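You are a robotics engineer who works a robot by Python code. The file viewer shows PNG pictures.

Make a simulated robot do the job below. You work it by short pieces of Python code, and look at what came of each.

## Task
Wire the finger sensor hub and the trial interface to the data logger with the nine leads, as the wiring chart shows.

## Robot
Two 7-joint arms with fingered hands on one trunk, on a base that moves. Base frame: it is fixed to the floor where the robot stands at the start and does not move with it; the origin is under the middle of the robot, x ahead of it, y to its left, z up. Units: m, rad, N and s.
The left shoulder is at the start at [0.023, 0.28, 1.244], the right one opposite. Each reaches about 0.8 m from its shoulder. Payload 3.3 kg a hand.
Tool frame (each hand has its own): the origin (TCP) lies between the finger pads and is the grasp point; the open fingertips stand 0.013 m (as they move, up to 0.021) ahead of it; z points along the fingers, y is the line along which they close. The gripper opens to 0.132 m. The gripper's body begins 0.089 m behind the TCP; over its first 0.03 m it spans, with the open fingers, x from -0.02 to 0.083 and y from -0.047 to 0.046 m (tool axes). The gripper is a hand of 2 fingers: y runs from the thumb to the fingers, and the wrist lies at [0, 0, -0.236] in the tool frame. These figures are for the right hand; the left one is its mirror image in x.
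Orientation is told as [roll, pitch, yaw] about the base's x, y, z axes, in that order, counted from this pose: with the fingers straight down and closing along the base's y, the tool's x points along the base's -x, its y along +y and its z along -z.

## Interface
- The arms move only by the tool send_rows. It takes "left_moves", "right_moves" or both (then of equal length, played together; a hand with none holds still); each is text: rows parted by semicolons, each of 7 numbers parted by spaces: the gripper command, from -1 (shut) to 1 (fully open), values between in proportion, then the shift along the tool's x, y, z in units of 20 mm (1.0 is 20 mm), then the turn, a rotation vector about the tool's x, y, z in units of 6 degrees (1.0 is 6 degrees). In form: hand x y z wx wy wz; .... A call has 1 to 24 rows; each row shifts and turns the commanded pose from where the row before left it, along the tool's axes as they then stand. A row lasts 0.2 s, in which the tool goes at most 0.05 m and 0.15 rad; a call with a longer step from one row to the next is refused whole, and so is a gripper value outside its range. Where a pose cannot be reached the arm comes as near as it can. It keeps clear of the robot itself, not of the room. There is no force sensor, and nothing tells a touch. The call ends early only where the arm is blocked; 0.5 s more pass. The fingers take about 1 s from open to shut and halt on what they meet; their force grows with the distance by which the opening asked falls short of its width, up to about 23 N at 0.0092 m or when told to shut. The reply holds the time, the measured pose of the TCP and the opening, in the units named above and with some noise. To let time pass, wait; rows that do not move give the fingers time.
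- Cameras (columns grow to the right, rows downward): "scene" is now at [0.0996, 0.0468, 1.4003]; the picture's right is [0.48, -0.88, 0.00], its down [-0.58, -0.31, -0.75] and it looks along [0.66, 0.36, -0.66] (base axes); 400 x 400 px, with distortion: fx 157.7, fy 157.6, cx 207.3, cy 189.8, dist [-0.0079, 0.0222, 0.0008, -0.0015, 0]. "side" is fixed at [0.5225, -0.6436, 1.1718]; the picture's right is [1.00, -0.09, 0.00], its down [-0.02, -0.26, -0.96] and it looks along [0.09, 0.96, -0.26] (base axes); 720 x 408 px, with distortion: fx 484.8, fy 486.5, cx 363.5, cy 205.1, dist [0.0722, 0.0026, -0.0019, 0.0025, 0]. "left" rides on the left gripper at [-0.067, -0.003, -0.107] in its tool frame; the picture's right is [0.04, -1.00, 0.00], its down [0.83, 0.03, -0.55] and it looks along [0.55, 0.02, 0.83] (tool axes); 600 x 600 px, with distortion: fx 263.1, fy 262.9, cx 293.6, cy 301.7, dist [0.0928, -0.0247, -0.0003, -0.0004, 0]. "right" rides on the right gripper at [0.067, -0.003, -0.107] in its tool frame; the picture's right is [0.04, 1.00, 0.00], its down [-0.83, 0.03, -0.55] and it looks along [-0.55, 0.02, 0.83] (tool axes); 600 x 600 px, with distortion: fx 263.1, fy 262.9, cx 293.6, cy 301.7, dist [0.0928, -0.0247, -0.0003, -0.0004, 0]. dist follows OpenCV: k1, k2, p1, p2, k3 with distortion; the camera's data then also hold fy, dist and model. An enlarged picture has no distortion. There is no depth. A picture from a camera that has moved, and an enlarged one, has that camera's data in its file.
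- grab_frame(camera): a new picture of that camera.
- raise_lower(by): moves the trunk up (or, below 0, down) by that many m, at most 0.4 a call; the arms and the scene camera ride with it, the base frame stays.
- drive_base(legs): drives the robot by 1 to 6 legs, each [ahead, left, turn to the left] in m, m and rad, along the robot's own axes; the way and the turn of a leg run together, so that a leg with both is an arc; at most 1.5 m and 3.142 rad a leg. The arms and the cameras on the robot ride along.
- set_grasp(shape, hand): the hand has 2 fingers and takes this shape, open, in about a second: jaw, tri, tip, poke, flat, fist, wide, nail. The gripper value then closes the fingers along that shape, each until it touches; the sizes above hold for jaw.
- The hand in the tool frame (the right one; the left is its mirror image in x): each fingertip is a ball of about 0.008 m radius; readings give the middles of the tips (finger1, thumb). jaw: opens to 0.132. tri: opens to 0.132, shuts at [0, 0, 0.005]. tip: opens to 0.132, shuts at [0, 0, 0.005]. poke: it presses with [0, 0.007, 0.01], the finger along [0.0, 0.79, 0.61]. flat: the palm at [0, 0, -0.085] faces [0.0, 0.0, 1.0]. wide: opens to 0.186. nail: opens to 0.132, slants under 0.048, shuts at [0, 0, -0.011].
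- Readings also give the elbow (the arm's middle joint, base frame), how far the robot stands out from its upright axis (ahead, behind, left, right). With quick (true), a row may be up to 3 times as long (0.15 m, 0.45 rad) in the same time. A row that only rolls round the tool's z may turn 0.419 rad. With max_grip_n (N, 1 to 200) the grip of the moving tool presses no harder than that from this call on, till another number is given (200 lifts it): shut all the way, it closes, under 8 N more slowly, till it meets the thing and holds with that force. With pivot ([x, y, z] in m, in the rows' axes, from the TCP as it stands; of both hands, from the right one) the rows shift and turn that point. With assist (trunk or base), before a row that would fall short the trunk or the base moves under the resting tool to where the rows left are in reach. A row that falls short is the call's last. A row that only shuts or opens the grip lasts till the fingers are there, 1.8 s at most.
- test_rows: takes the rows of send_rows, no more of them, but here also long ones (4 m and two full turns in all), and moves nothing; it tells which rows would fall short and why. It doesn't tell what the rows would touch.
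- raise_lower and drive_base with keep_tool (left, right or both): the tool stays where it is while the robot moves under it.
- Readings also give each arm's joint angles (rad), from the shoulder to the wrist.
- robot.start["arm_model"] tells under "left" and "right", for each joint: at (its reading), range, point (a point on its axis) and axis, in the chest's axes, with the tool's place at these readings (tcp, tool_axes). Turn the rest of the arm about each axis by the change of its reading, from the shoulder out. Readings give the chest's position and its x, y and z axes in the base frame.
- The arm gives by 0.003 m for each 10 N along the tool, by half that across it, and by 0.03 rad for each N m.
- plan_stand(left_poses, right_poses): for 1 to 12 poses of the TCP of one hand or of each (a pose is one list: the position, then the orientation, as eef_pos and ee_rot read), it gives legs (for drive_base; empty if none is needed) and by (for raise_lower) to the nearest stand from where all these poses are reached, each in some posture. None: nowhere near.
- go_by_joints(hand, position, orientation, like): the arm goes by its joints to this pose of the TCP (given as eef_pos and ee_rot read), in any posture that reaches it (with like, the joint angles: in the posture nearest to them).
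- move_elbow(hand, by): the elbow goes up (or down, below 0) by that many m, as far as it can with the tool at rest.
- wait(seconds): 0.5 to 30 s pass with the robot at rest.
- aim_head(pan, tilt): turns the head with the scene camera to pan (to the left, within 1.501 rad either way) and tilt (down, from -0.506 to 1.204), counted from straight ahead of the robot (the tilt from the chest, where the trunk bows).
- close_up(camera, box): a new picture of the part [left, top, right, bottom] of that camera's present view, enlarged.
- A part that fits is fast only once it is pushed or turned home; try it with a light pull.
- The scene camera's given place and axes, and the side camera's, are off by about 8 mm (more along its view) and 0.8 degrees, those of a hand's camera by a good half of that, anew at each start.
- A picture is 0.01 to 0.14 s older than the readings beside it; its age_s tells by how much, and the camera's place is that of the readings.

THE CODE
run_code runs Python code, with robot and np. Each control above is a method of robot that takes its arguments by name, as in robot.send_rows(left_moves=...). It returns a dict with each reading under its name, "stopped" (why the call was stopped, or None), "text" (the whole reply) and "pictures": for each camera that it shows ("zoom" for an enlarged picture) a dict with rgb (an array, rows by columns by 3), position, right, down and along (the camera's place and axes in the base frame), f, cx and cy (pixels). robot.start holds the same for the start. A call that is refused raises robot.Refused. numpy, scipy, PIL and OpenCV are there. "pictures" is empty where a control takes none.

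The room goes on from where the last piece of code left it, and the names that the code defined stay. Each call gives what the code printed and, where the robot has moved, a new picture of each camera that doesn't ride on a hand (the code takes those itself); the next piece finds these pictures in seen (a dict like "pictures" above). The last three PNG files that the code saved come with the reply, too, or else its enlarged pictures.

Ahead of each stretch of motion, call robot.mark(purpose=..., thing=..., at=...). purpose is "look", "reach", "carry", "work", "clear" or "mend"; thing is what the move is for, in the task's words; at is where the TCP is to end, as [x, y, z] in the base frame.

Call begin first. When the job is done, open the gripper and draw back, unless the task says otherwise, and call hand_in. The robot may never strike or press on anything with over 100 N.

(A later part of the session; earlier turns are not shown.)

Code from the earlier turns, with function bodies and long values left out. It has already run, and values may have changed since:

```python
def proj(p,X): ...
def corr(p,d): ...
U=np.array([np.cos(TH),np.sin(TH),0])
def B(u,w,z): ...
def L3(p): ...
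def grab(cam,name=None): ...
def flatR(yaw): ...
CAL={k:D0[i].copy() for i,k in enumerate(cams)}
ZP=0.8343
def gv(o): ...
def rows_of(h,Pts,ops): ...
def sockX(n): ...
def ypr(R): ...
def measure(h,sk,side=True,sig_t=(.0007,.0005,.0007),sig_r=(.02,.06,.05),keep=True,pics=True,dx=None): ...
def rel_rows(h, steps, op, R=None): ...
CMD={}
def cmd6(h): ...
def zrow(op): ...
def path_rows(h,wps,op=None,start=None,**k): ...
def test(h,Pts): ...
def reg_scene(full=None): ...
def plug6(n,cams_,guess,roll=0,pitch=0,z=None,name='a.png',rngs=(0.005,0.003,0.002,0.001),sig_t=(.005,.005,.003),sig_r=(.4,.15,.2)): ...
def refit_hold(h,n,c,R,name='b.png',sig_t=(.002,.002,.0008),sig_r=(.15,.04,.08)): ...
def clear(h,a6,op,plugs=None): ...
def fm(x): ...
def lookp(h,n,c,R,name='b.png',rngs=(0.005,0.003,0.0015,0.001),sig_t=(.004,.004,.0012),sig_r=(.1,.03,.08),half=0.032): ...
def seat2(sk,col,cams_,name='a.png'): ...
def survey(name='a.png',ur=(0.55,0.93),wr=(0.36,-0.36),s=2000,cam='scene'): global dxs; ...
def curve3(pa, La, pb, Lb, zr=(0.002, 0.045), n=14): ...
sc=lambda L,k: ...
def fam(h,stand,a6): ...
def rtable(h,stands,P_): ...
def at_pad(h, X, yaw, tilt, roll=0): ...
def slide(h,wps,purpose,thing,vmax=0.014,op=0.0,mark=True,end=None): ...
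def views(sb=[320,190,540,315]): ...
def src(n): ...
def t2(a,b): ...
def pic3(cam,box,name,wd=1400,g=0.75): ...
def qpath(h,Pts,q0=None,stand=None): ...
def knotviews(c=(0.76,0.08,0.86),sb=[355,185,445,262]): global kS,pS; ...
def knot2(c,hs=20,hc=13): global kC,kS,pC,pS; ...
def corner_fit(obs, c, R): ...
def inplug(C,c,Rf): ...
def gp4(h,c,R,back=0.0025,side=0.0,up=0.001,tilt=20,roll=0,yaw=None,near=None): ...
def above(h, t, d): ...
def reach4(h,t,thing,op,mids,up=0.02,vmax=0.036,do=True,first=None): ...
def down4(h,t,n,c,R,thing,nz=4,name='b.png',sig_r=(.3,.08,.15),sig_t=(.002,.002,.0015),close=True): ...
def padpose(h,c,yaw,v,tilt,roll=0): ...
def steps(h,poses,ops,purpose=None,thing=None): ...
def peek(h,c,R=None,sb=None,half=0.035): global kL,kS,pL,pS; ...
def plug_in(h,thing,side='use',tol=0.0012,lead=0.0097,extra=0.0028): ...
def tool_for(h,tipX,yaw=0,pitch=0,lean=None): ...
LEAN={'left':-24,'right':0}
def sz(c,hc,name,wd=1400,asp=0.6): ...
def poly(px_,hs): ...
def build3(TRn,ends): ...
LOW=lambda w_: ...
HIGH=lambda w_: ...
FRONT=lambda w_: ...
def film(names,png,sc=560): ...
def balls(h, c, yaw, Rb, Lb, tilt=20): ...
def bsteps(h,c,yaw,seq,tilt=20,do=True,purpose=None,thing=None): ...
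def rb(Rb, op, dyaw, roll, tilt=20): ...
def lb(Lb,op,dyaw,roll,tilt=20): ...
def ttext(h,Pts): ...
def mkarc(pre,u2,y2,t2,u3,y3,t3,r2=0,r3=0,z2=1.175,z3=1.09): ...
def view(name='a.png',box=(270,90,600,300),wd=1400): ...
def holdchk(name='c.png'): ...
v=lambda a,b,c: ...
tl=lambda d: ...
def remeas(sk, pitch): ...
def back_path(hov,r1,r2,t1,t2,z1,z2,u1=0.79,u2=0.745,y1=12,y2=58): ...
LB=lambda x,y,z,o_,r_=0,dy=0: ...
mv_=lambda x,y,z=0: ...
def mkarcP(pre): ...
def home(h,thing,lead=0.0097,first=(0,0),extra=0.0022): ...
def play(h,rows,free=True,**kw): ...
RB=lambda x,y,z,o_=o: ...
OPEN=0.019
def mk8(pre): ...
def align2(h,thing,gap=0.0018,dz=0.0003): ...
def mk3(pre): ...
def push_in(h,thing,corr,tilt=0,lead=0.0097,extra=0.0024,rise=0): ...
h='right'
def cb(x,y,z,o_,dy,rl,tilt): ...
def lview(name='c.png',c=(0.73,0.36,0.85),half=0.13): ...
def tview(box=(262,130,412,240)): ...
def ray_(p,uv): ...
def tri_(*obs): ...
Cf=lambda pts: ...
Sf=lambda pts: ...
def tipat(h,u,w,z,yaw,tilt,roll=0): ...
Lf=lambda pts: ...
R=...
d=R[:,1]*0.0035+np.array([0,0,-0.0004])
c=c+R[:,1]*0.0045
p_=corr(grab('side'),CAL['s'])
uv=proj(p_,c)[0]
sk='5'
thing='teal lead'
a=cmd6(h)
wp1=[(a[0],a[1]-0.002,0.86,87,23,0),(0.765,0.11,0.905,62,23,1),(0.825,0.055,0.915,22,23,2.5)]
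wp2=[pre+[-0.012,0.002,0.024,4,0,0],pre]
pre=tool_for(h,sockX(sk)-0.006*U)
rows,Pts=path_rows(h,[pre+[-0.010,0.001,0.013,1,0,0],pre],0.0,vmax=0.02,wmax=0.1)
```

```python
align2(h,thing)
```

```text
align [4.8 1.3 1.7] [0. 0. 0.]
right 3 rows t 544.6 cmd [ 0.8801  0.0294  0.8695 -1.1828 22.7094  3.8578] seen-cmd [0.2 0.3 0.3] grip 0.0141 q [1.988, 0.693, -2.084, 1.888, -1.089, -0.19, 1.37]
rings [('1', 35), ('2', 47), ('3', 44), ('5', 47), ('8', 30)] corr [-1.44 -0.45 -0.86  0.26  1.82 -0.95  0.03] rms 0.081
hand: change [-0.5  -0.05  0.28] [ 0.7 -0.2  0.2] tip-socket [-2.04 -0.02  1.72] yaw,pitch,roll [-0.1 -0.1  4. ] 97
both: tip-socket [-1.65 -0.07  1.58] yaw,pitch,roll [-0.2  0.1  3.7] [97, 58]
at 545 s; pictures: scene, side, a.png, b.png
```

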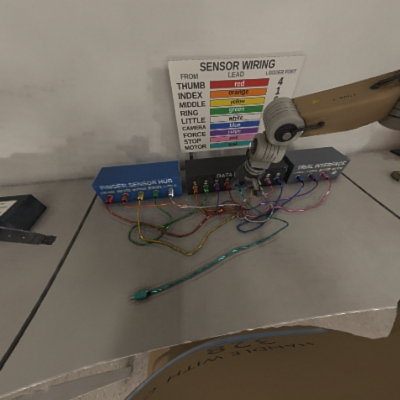

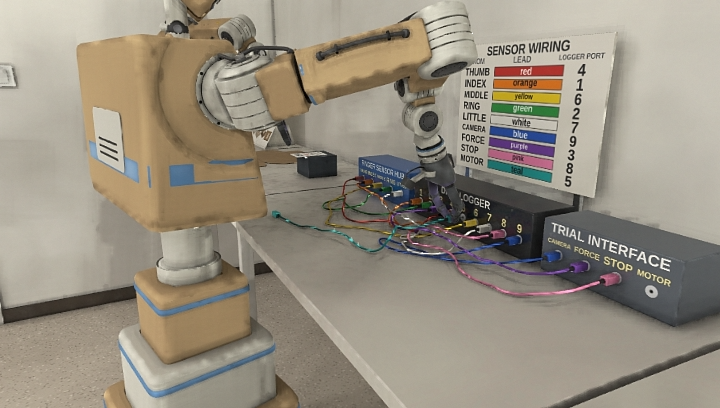

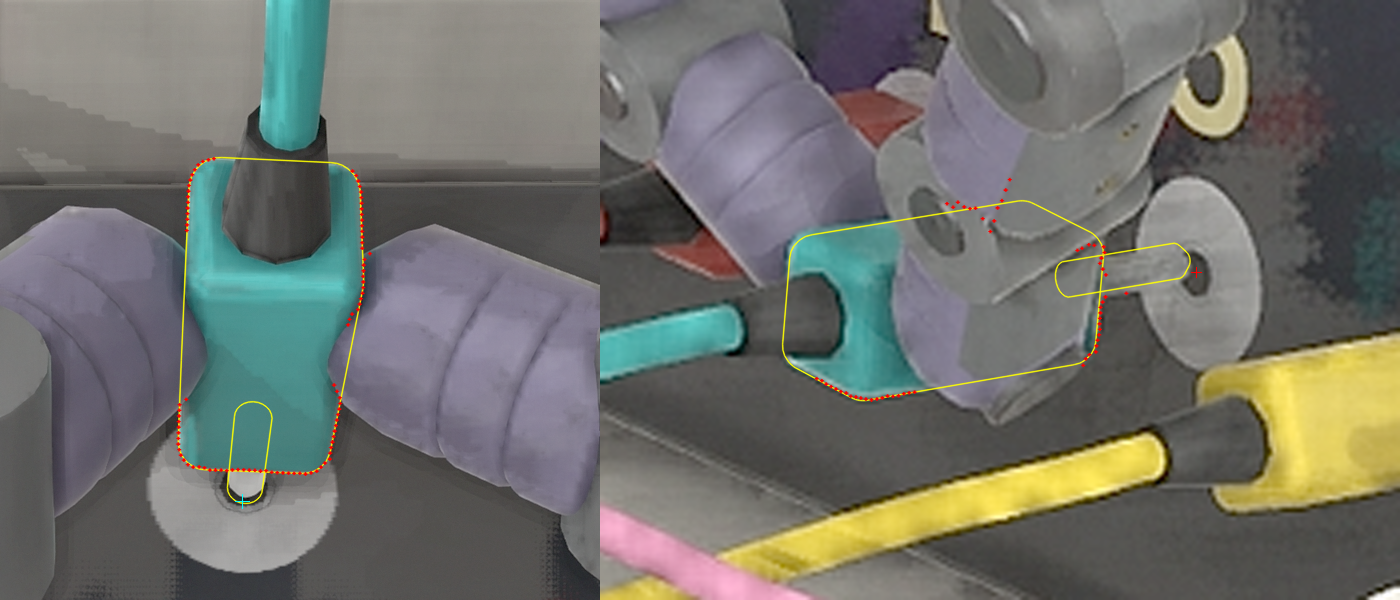

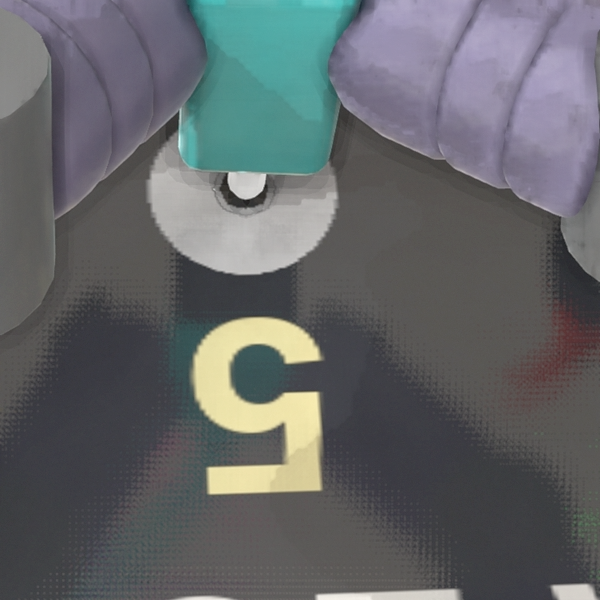

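```python
ok=push_in(h,thing,(0.05,-0.95)); print(ok)
```

```text
right 8 rows t 546.2 cmd [ 0.9049  0.0294  0.8686 -1.1828 22.7094  3.8578] seen-cmd [-7.2 -0.2 -0.8] grip 0.0148 q [1.96, 0.663, -2.082, 1.765, -1.068, -0.141, 1.286]
rings [('2', 45), ('3', 45), ('7', 30), ('8', 30)] corr [-0.6  -0.34 -0.81  0.1   0.3   1.85  0.03] rms 0.075
hand: change [-2.41  0.42  0.79] [-0.3 -1.7 -0.3] tip-socket [13.49 -0.05  0.77] yaw,pitch,roll [-0.4  1.2  3.2] 93
both: tip-socket [13.45 -0.03  0.68] yaw,pitch,roll [-0.4  0.8  3.2] [93, 39]
right 3 rows t 546.9 cmd [ 0.8928  0.0294  0.8686 -1.1828 22.7094  3.8578] seen-cmd [ 2.5 -0.4 -1.8] grip 0.0149 q [1.967, 0.679, -2.075, 1.813, -1.077, -0.173, 1.319]
rings [('2', 45), ('3', 43), ('7', 32)] corr [-1.03  0.56 -0.31 -0.1  -0.99 -2.19  0.03] rms 0.072
hand: change [ 1.33 -0.17  0.09] [ 0.3  0.5 -0.2] tip-socket [13.14 -0.06  0.81] yaw,pitch,roll [-0.7  1.1  3.7] 93
both: tip-socket [13.4  -0.07  0.76] yaw,pitch,roll [-0.8  1.4  3.5] [93, 31]
right 2 rows t 547.9 cmd [ 0.8929  0.0293  0.8683 -1.1972 22.6839  3.8733] seen-cmd [ 0.3 -0.2 -0.7] grip 0.0185 q [1.967, 0.682, -2.073, 1.822, -1.079, -0.175, 1.323]
seated 5 centre-socket [-14.46   0.23   0.32] ypr [-0.6  0.9  3. ] 137
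seated 5 ['side'] [-14.58   0.05   0.2 ] ypr [0.7 0.1 5.9] [80]
True
at 548 s; pictures: scene, side, a.png, b.png
```

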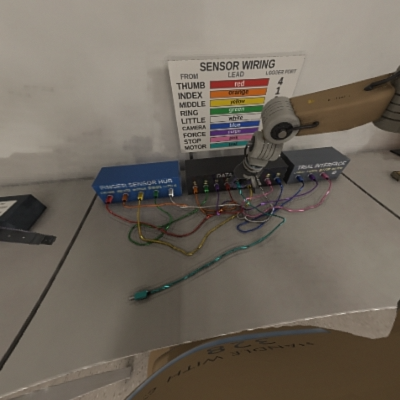

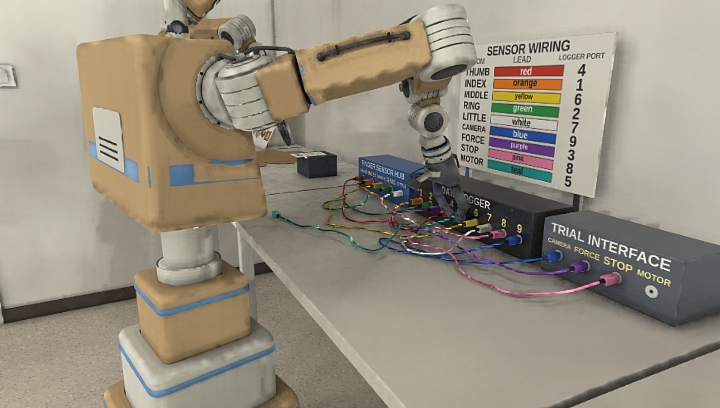

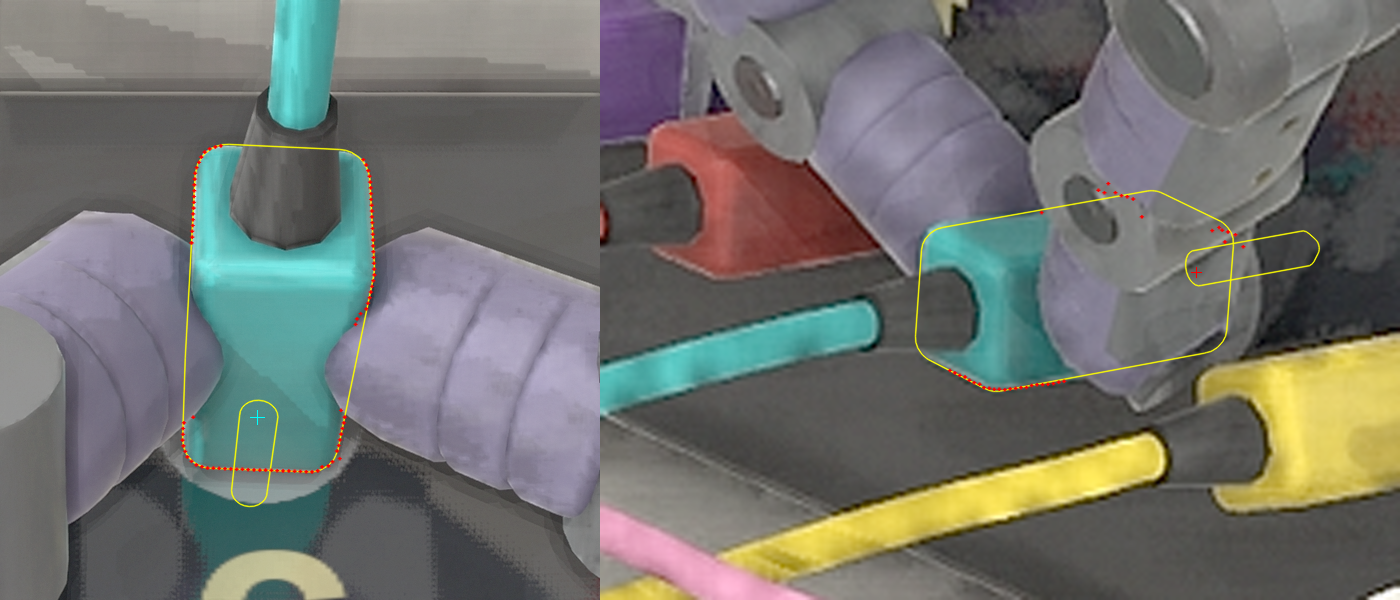

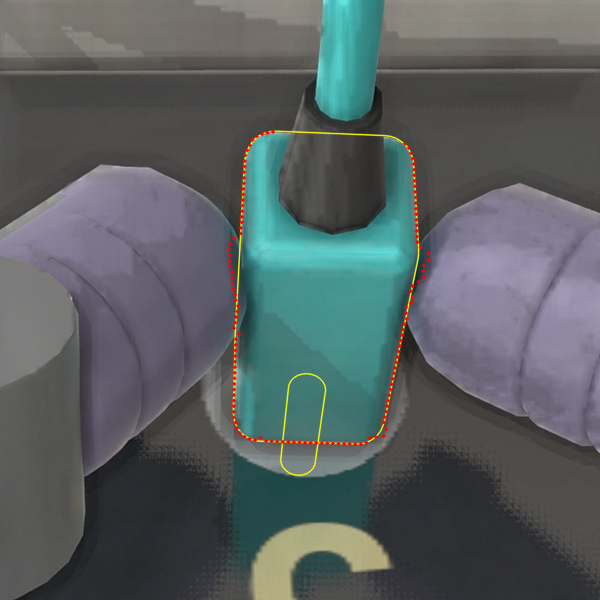

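```python
dxs,fs_=reg_scene()
c,R=plug6('T2',[('scene',dxs),('side',None),('left',None)],(0.585,0.362,97)); yaw=ypr(R)[0]
TL=23
hov=balls(h,c,yaw,*rb((-3,-19,22),0.022,0,0,tilt=TL),tilt=TL)[0]; a=cmd6(h)
wpA=[a+[-0.010,0,0.028,0,0,0],(0.80,0.10,0.935,38,23,2),(0.67,0.26,0.905,82,23,0),hov]
rows,Pts=path_rows(h,wpA,0.022,vmax=0.036,wmax=0.125); print(len(rows),test(h,Pts)); q=qpath(h,Pts[::4])
for ro,ro2 in [(0,15),(10,22),(18,28)]:
    wpB=[hov+[0,0,0.04,0,0,0],(0.66,0.22,0.98,85,25,0),(0.76,0.0,1.0,40,28,ro2*0.6),(0.79,-0.18,0.97,12,30,ro2),(0.835,-0.33,0.915,2,25,(ro+ro2)/2),(0.875,-0.396,0.868,0,23,ro),(0.905,-0.396,0.868,0,23,ro)]
    r_,P_=path_rows(h,[hov]+wpB,0.0,vmax=0.05); t_=ttext(h,P_); print(ro,ro2,'OK' if 'every row is in reach' in t_ else t_[:300])
    r_,P_=path_rows(h,wpB,0.0,vmax=0.04,start=hov); qpath(h,P_[::4],q0=q)
```

```text
scene reg 1 [ 0.1  0.3 -0.1 -0.8  0.5  0.7]
T2 [0.5825 0.3641 0.8315] dz -0.0 ypr [95.4 -1.7 -0. ] [26, 133, 146]
18 True
[ 0.893  0.029  0.868 -1.197 22.684  3.873] e 0.0 q [ 1.87  0.7  -1.92  1.79 -1.18 -0.22  1.28] m 0.29 elbow [ 0.7  -0.17  1.19]
[ 0.841  0.059  0.927 17.181 22.877  2.988] e 0.0 q [ 2.06  0.75 -1.9   2.04 -1.21 -0.07  1.18] m 0.26 elbow [ 0.68 -0.18  1.23]
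[ 0.781  0.12   0.934 45.719 23.     1.616] e 0.0 q [ 2.05  0.7  -1.82  2.18 -1.14 -0.    0.91] m 0.33 elbow [ 0.69 -0.17  1.24]
[ 0.701  0.221  0.915 73.952 23.     0.201] e 0.0 q [ 1.96  0.41 -1.76  2.18 -1.04 -0.02  0.72] m 0.33 elbow [ 0.71 -0.09  1.23]
[ 0.614  0.327  0.875 92.23  23.     0.   ] e 0.0 q [ 1.83 -0.   -1.74  1.99 -1.   -0.09  0.59] m 0.4 elbow [0.71 0.03 1.2 ]
0 15 OK
[ 0.586  0.36   0.854 95.357 23.     0.   ] e 0.0 q [ 1.76 -0.14 -1.74  1.88 -1.01 -0.13  0.55] m 0.26 elbow [0.7  0.07 1.18]
[ 0.62   0.297  0.953 91.284 23.908  0.   ] e 0.0 q [ 2.04  0.15 -1.63  2.12 -1.01  0.1   0.7 ] m 0.39 elbow [ 0.7  -0.01  1.26]
[ 0.689  0.164  0.989 76.189 25.784  1.179] e 0.0 q [ 2.14  0.69 -1.64  2.35 -1.08  0.23  0.68] m 0.16 elbow [ 0.68 -0.17  1.26]
[ 0.749  0.037  0.999 47.223 27.538  7.431] e 0.0 q [ 2.2   1.16 -1.67  2.33 -1.24  0.3   0.67] m 0.18 elbow [ 0.61 -0.28  1.22]
[ 0.779 -0.112  0.986 20.59  29.542 13.627] e 0.0 q [ 1.98  1.59 -1.43  2.17 -1.42  0.28  0.47] m 0.04 elbow [ 0.52 -0.33  1.15]
[ 0.81  -0.258  0.946  5.9   28.048 12.515] e 0.0 q [ 1.52  1.72 -1.19  1.74 -1.34  0.21  0.14] m 0.13 elbow [ 0.48 -0.34  1.15]
[ 0.86  -0.385  0.877  0.294 23.332  1.471] e 0.0 q [ 1.47  1.47 -1.3   1.05 -1.28  0.04 -0.22] m 0.19 elbow [ 0.55 -0.32  1.14]
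10 22 OK
[ 0.586  0.36   0.854 95.357 23.     0.   ] e 0.0 q [ 1.76 -0.14 -1.74  1.88 -1.01 -0.13  0.55] m 0.26 elbow [0.7  0.07 1.18]
[ 0.62   0.296  0.954 91.249 23.915  0.   ] e 0.0 q [ 2.04  0.15 -1.63  2.12 -1.01  0.1   0.7 ] m 0.39 elbow [ 0.7  -0.01  1.26]
[ 0.689  0.163  0.989 75.964 25.8    1.79 ] e 0.0 q [ 2.13  0.7  -1.63  2.34 -1.07  0.24  0.67] m 0.17 elbow [ 0.68 -0.17  1.26]
[ 0.748  0.038  0.999 47.525 27.52  10.8  ] e 0.0 q [ 2.16  1.18 -1.65  2.28 -1.22  0.35  0.6 ] m 0.23 elbow [ 0.61 -0.28  1.21]
[ 0.778 -0.111  0.986 20.829 29.524 19.906] e 0.0 q [ 1.92  1.61 -1.42  2.07 -1.38  0.38  0.35] m 0.09 elbow [ 0.51 -0.34  1.15]
[ 0.809 -0.257  0.947  5.955 28.082 20.049] e 0.0 q [ 1.49  1.7  -1.19  1.58 -1.34  0.37 -0.  ] m 0.13 elbow [ 0.49 -0.34  1.15]
[ 0.859 -0.385  0.877  0.299 23.336 11.193] e 0.0 q [ 1.75  1.3  -1.71  0.59 -1.33  0.39 -0.5 ] m 0.14 elbow [ 0.59 -0.3   1.15]
18 28 right hand would fall short: row 21, 23, 24 (row 21: joint 5 at its end (1 is at the shoulder); short by 0.018 m and 0.017 rad; the last pose is in reach with the trunk moved by -0.1 m; with assist the robot looks for a place from which the rows are in reach)
right fingertips at the last pose, as no
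[ 0.586  0.36   0.854 95.357 23.     0.   ] e 0.0 q [ 1.76 -0.14 -1.74  1.88 -1.01 -0.13  0.55] m 0.26 elbow [0.7  0.07 1.18]
[ 0.621  0.296  0.954 91.206 23.924  0.   ] e 0.0 q [ 2.04  0.15 -1.63  2.13 -1.01  0.1   0.7 ] m 0.39 elbow [ 0.7  -0.01  1.26]
[ 0.69   0.162  0.989 75.703 25.819  2.356] e 0.0 q [ 2.13  0.71 -1.63  2.34 -1.07  0.25  0.66] m 0.18 elbow [ 0.68 -0.17  1.26]
[ 0.748  0.04   0.999 47.858 27.5   13.606] e 0.0 q [ 2.13  1.19 -1.65  2.24 -1.21  0.4   0.55] m 0.26 elbow [ 0.61 -0.28  1.21]
[ 0.778 -0.109  0.986 21.123 29.502 25.21 ] e 0.0 q [ 1.89  1.61 -1.43  1.98 -1.35  0.47  0.25] m 0.12 elbow [ 0.51 -0.34  1.15]
[ 0.809 -0.256  0.947  6.022 28.124 26.412] e 0.0 q [ 1.5   1.65 -1.22  1.41 -1.39  0.49 -0.14] m 0.08 elbow [ 0.5  -0.34  1.15]
[ 0.859 -0.385  0.877  0.304 23.342 19.011] e 0.0 q [ 1.82  1.15 -2.44  0.39 -0.99  1.12 -0.29] m 0.13 elbow [ 0.62 -0.28  1.15]
at 548 s; pictures: scene, side, a.png
```

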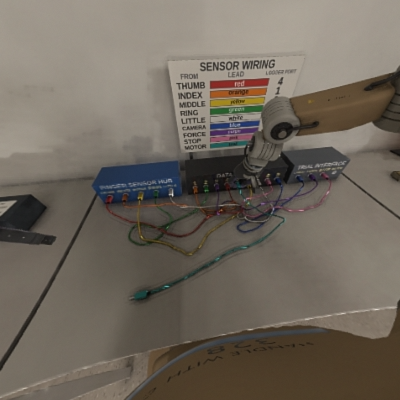

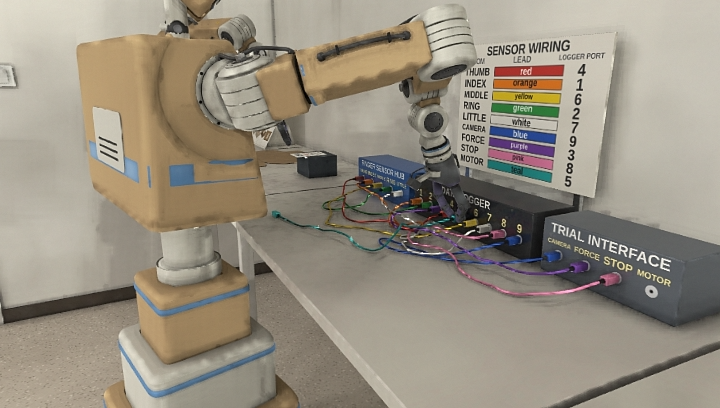

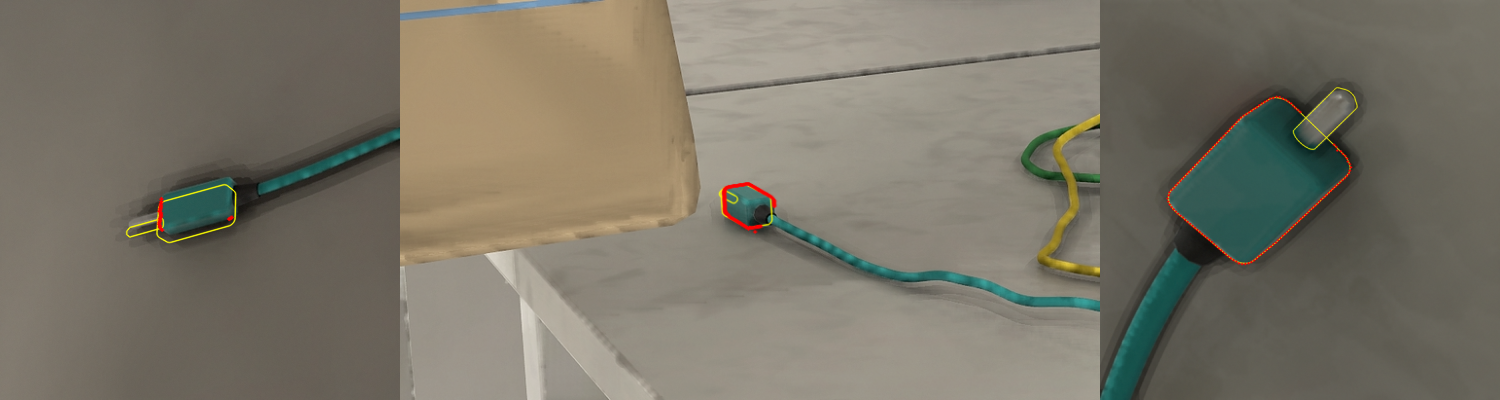

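```python
c=B(0.584,0.364,ZP); R=flatR(np.radians(95.5)); yaw=95.5
hov=balls(h,c,yaw,*rb((-3,-19,22),0.022,0,0,tilt=TL),tilt=TL)[0]; a=cmd6(h)
wpA=[a+[-0.009,0,0.026,0,0,0],(0.80,0.10,0.935,38,23,2),(0.67,0.26,0.905,82,23,0),hov]
rows,Pts=path_rows(h,wpA,0.022,vmax=0.036,wmax=0.125)
rows=[('%.4f '%gv(OPEN if i<2 else 0.023))+' '.join(x.split()[1:]) for i,x in enumerate(rows)]
if test(h,Pts):
    robot.mark(purpose='reach',thing='teal lead',at=L3(c))
    play(h,rows); c,R=lookp(h,'T2',c,R)
    seat2('5','T',[('side',None)],'a.png')
```

```text
right 18 rows t 552.7 cmd [ 0.5874  0.3604  0.8541 95.4624 23.0608  0.0058] seen-cmd [-0.2  0.9  0.1] grip 0.023 q [1.878, -0.159, -1.861, 1.911, -0.841, -0.098, 0.609]
plug [0.581  0.3603 0.8303] moved [-3.  -3.7 -1.3] dz -1.3 ypr [95.6  0.2  0.4] 137
seated 5 ['side'] [-14.4   -0.15   0.15] ypr [-1.5  0.   6.7] [138]
at 553 s; pictures: scene, side, b.png, a.png
```

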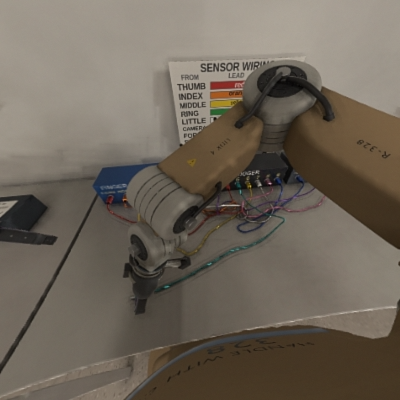

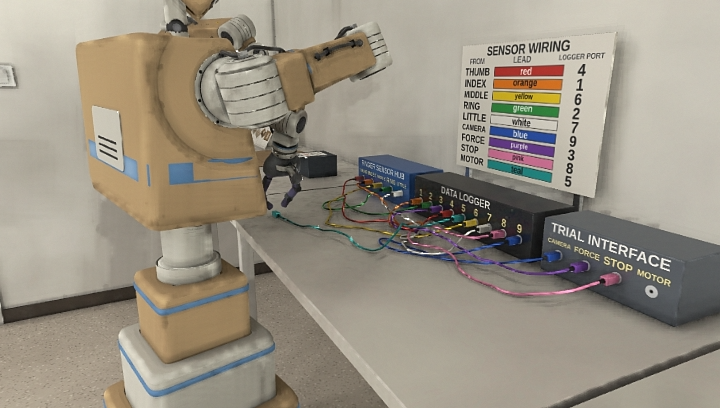

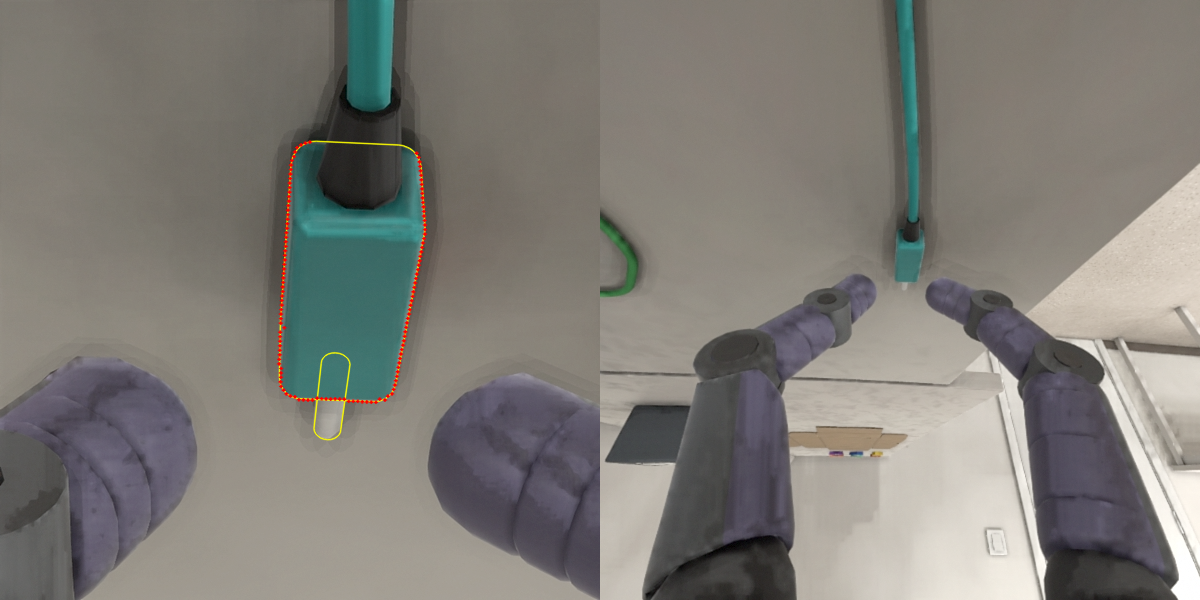

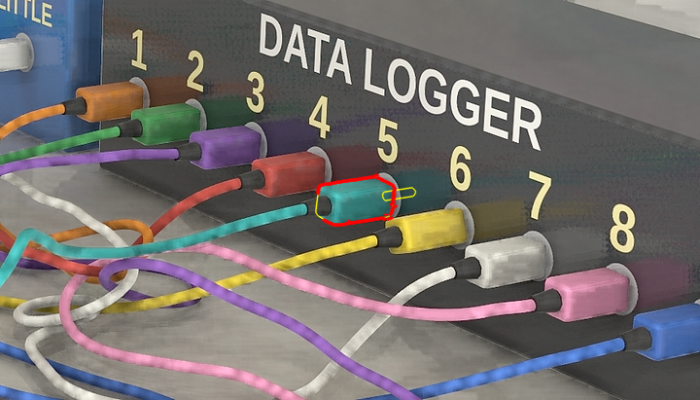

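```python
yaw=ypr(R)[0]
wp=[balls(h,c,yaw,*lb((-3.5,19,z_),0.022,0,0,tilt=TL),tilt=TL)[0] for z_ in (12,3.5,1.1)]
Pts=np.vstack([cmd6(h)]+wp); rows=rows_of(h,Pts,[0.023]*3)
if test(h,Pts):
    play(h,rows+[zrow(0.023)]+[zrow(0.0)]*3,free=False); print(refit_hold(h,'T2',c,R))
    survey('a.png',ur=(0.55,0.93),wr=(0.2,-0.45),s=1900)
```

```text
right 7 rows t 554.6 cmd [ 0.5845  0.356   0.8331 95.6215 23.0002 -0.    ] seen-cmd [ 0.6 -0.4  0.9] grip 0.011 q [1.831, -0.159, -1.901, 1.918, -0.822, -0.148, 0.581]
held T2 ypr [95.8 -0.  -0.7] dz -2.15 pad in plug frame [-4.5  0.3  1.3] 76
True
scene reg 0 [0. 0. 0. 0. 0. 0.]
at 555 s; pictures: scene, side, b.png, a.png
```

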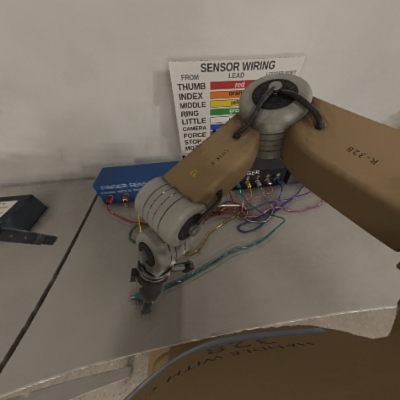

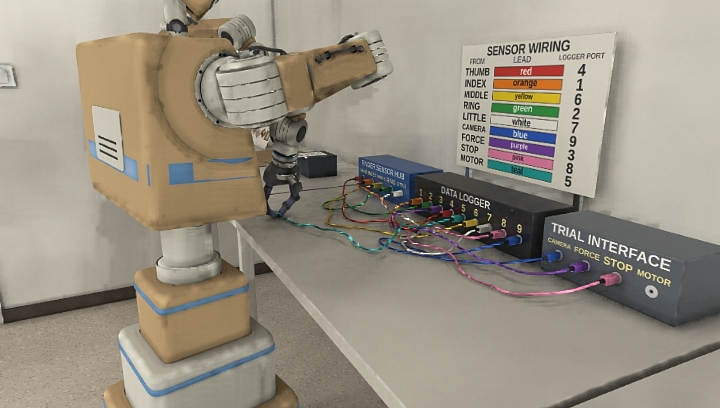

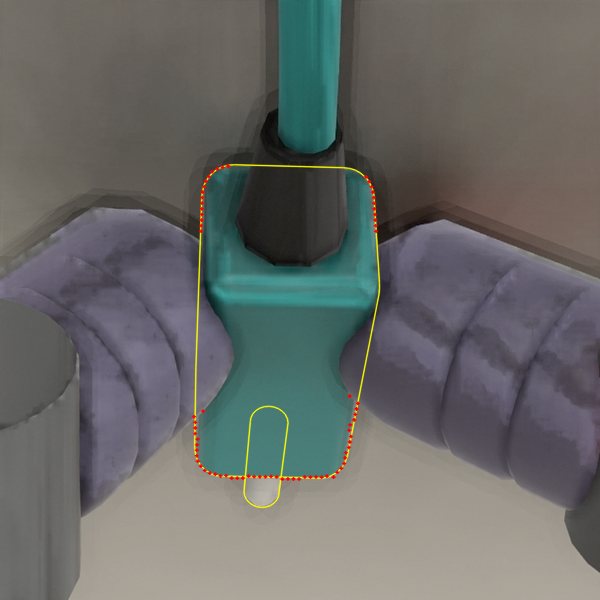

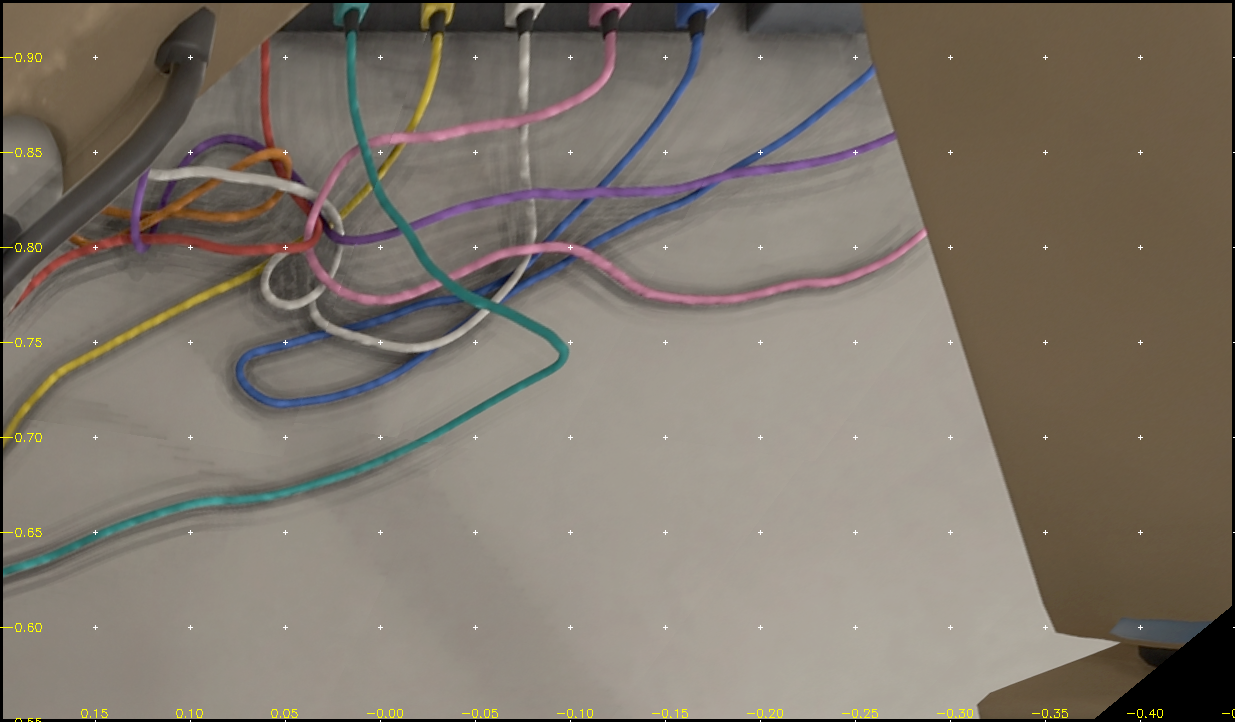

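```python
sk='MOTOR'; LEAN['right']=0; OPEN=0.023
pre=tool_for(h,sockX(sk)-0.006*U); print(pre.round(4)); a=cmd6(h)
wp1=[a+[0.002,-0.008,0.035,0,0,0],(0.645,0.22,0.965,87,25,0),(0.745,0.01,0.995,45,28,10),(0.78,-0.18,0.97,13,30,17),(0.812,-0.30,0.93,4,26,11)]
r_,P_=path_rows(h,wp1+[pre+[-0.02,0.015,0.014,0,0,2],pre,pre+[0.03,0,0,0,0,0]],0.0,vmax=0.034,wmax=0.125); okk=test(h,P_)
rows,Pts=path_rows(h,wp1,0.0,vmax=0.034,wmax=0.11); print(len(rows))
if okk and test(h,Pts):
    robot.mark(purpose='carry',thing=thing,at=L3(B(*pre[:3])))
    play(h,rows); holdchk(); view('a.png',(350,160,720,340),1400)
```

```text
[ 0.8747 -0.3987  0.8681 -0.1903 23.0438 -0.0673]
25
right 25 rows t 561.3 cmd [ 0.8121 -0.3     0.9298  4.0116 26.0648 11.0689] seen-cmd [ 0.4  0.1 -0.6] grip 0.0105 q [1.536, 1.698, -1.241, 1.553, -1.365, 0.201, 0.0]
held T2 ypr [7.7 5.1 9.8] dz 95.17 pad in plug frame [-5.2  0.7  1.6] 80
slip mm [-0.6 -0.5  0.5] turn [ 0.5 -1.8 -0.6]
at 561 s; pictures: scene, side, c.png, a.png
```

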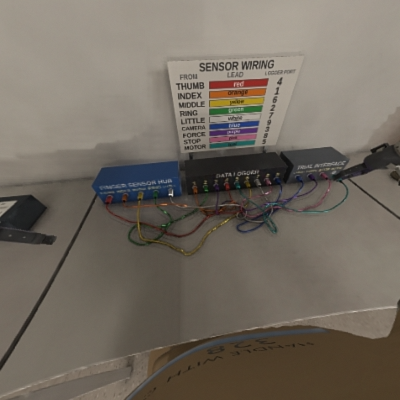

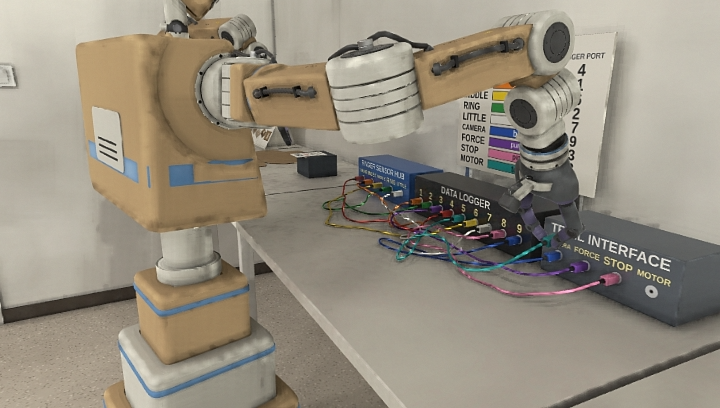

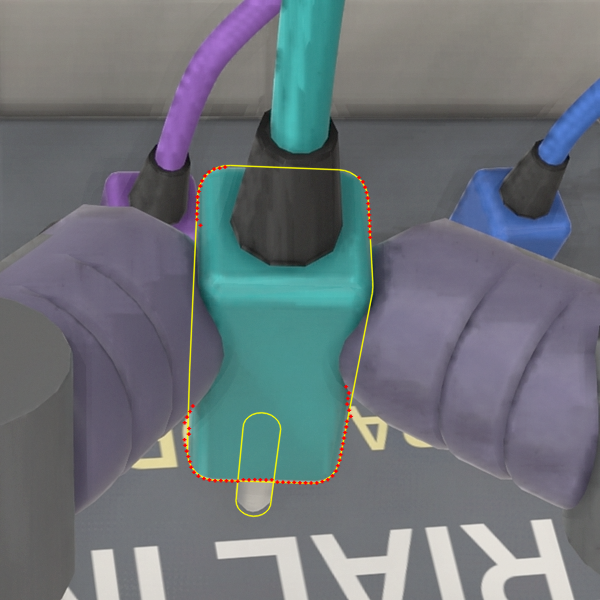

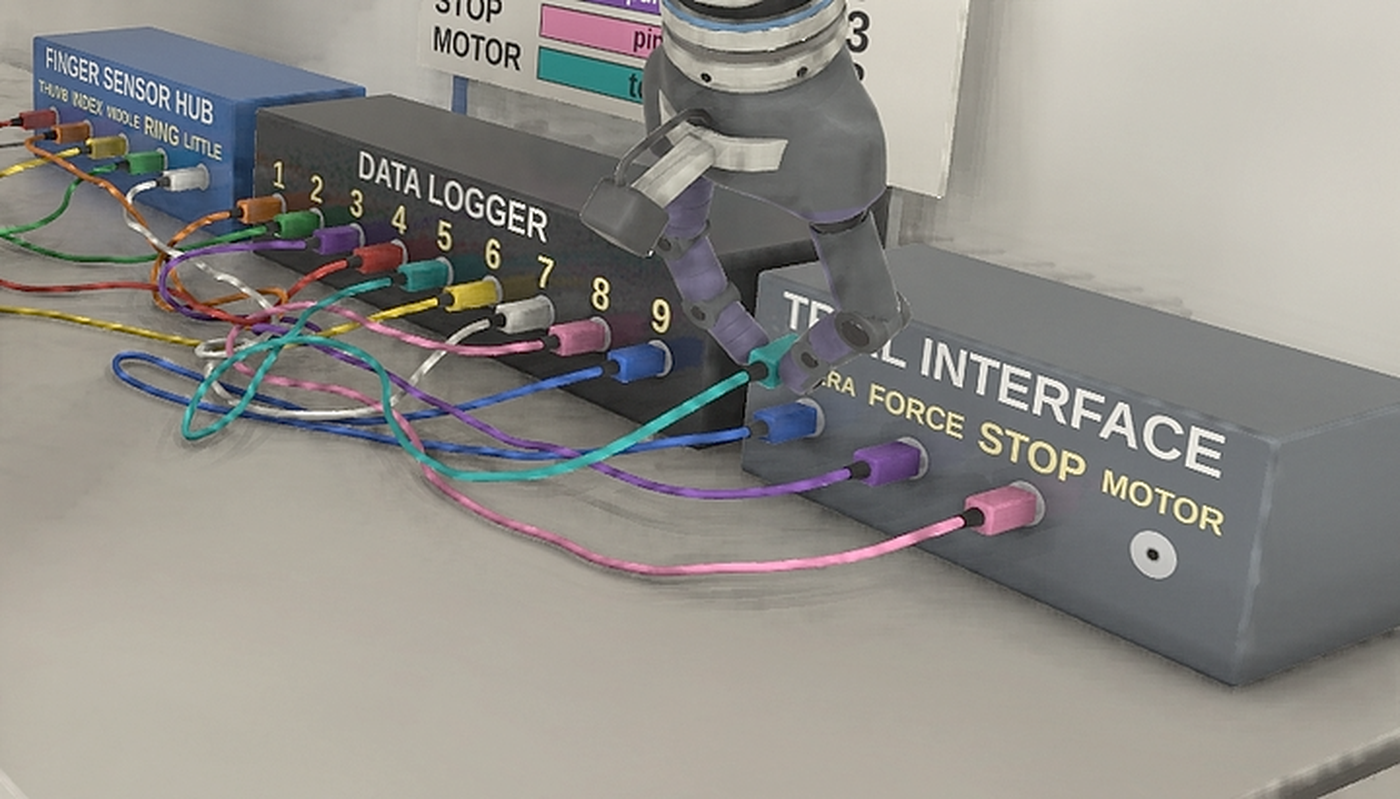

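```python
pre=tool_for(h,sockX(sk)-0.006*U); print(pre.round(4))
rows,Pts=path_rows(h,[pre+[-0.028,0.025,0.02,1,1,3],pre],0.0,vmax=0.028,wmax=0.1)
if test(h,Pts):
    play(h,rows); measure(h,sk,side='use',sig_t=(.001,.0007,.001),sig_r=(.04,.15,.1))
    view('c.png',(350,180,720,340),1400)
```

```text
[ 0.8741 -0.3983  0.8685  0.3447 21.2495 -0.0673]
right 6 rows t 563.0 cmd [ 0.8739 -0.3983  0.8691  0.2917 21.1698 -0.0277] seen-cmd [-0.7  0.1  2.1] grip 0.0104 q [1.503, 1.33, -1.269, 0.761, -1.34, -0.023, -0.389]
rings [('CAMERA', 49), ('FORCE', 45), ('MOTOR', 52)] corr [ 0.12  0.5  -0.66 -0.71  2.23  1.11  0.04] rms 0.051000000000000004
hand: change [0.23 0.28 0.11] [-0.7  0.2 -0.4] tip-socket [-7.26  0.41  2.73] yaw,pitch,roll [-0.5 -0.5 -0.8] 73
both: tip-socket [-6.89  0.29  2.74] yaw,pitch,roll [-0.8  0.2 -1.7] [73, 14]
at 563 s; pictures: scene, side, a.png, c.png
```

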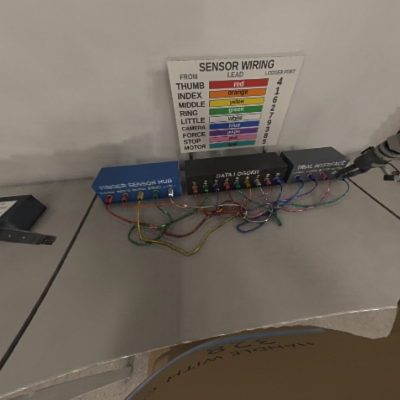

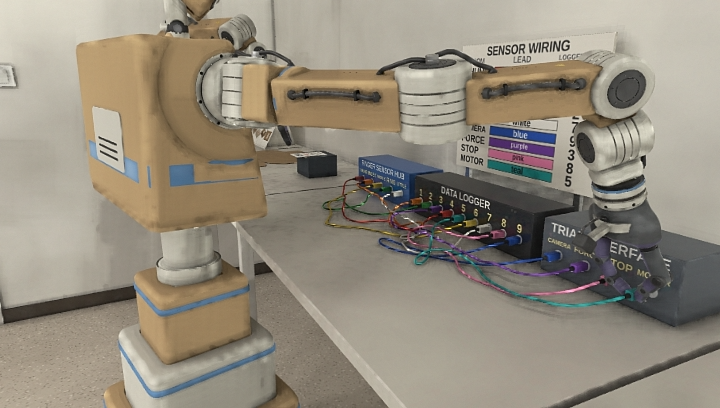

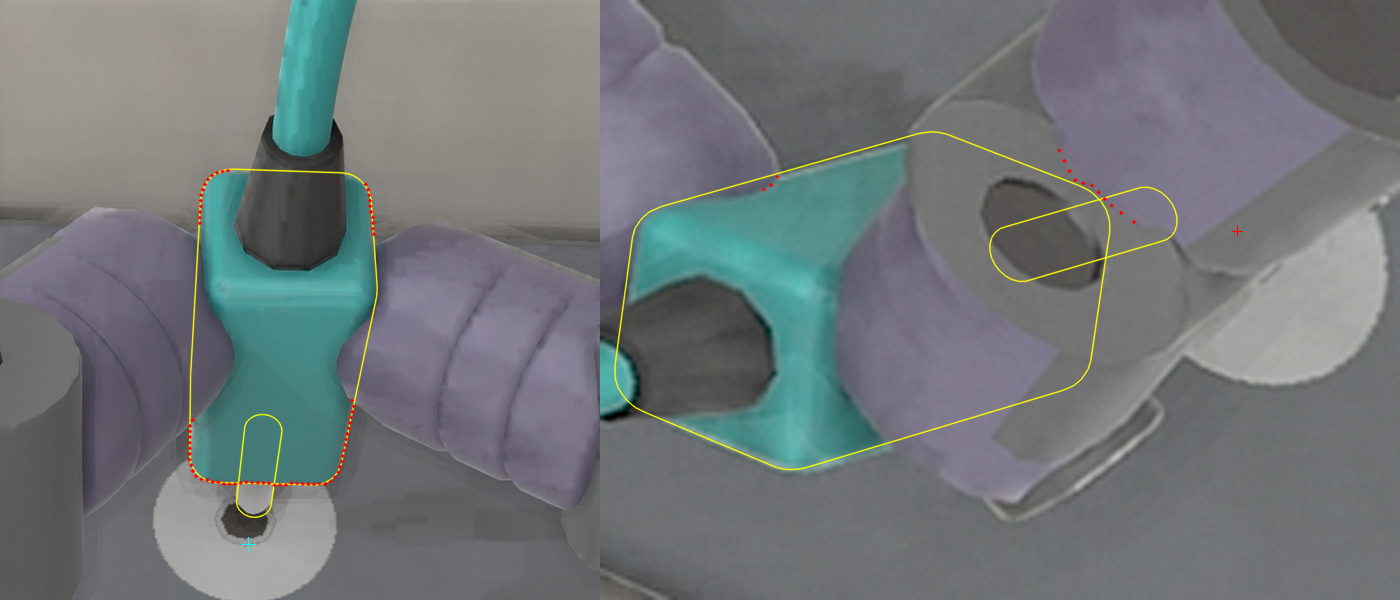

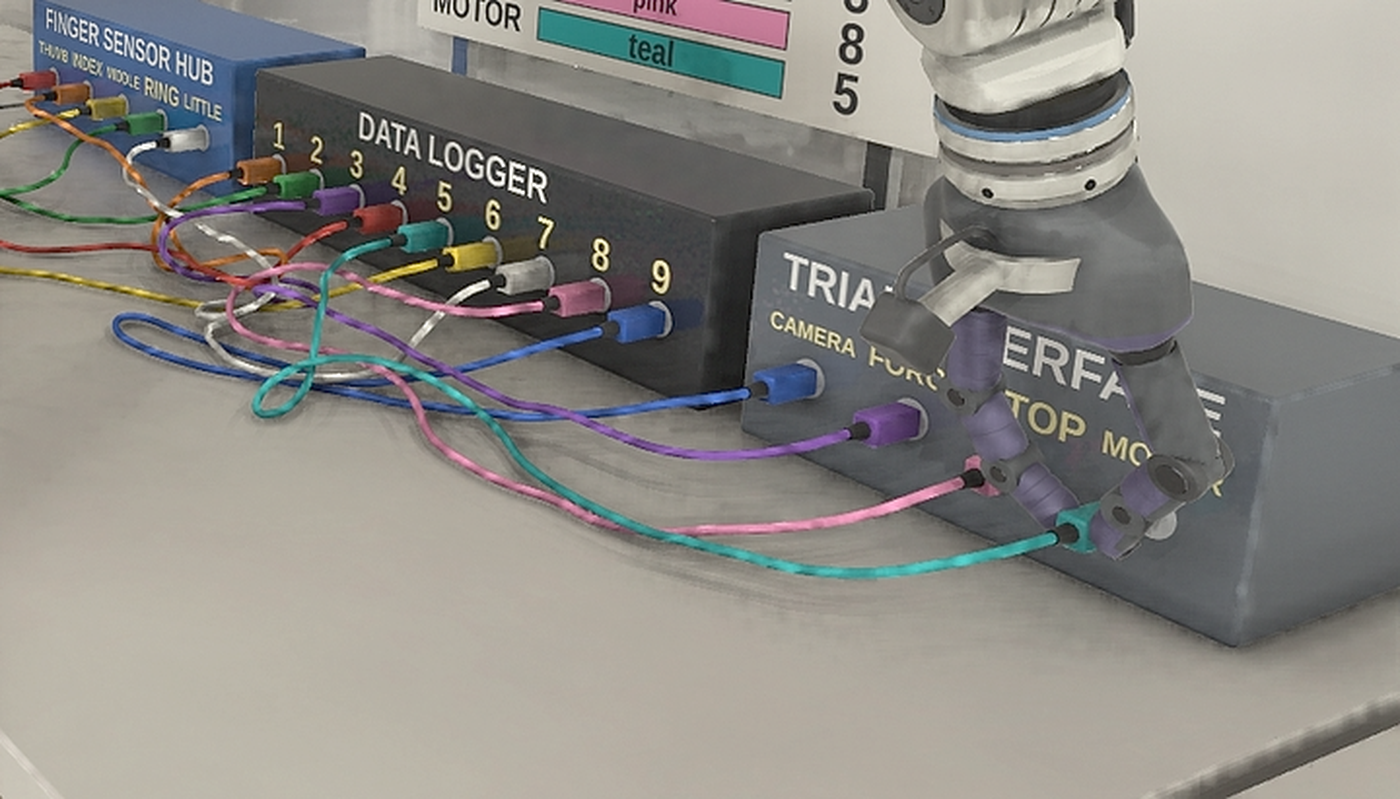

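```python
a=cmd6(h); print(test(h,np.array([a,a+[0.015,0,-0.002,0,0,0],a+[0.032,0,-0.002,0,0,0]])))
align2(h,thing,dz=0.0005)
```

```text
True
align [ 5.5 -0.4 -2.2] [0. 0. 0.]
right 3 rows t 564.0 cmd [ 0.8796 -0.3989  0.8671  0.2526 21.1449 -0.025 ] seen-cmd [ 0.7 -0.6  0.8] grip 0.0106 q [1.517, 1.292, -1.285, 0.684, -1.332, -0.017, -0.426]
rings [('FORCE', 45), ('MOTOR', 49)] corr [ 0.46  0.36 -0.9  -0.5   1.59  0.35  0.04] rms 0.048
hand: change [-0.01 -0.3  -0.19] [ 0.9 -0.2  0.1] tip-socket [-0.59 -0.81 -0.45] yaw,pitch,roll [-0.5 -0.2 -0.1] 79
both: tip-socket [-0.37 -0.8  -0.44] yaw,pitch,roll [-0.5  0.2 -0.2] [79, 18]
at 564 s; pictures: scene, side, a.png, b.png
```

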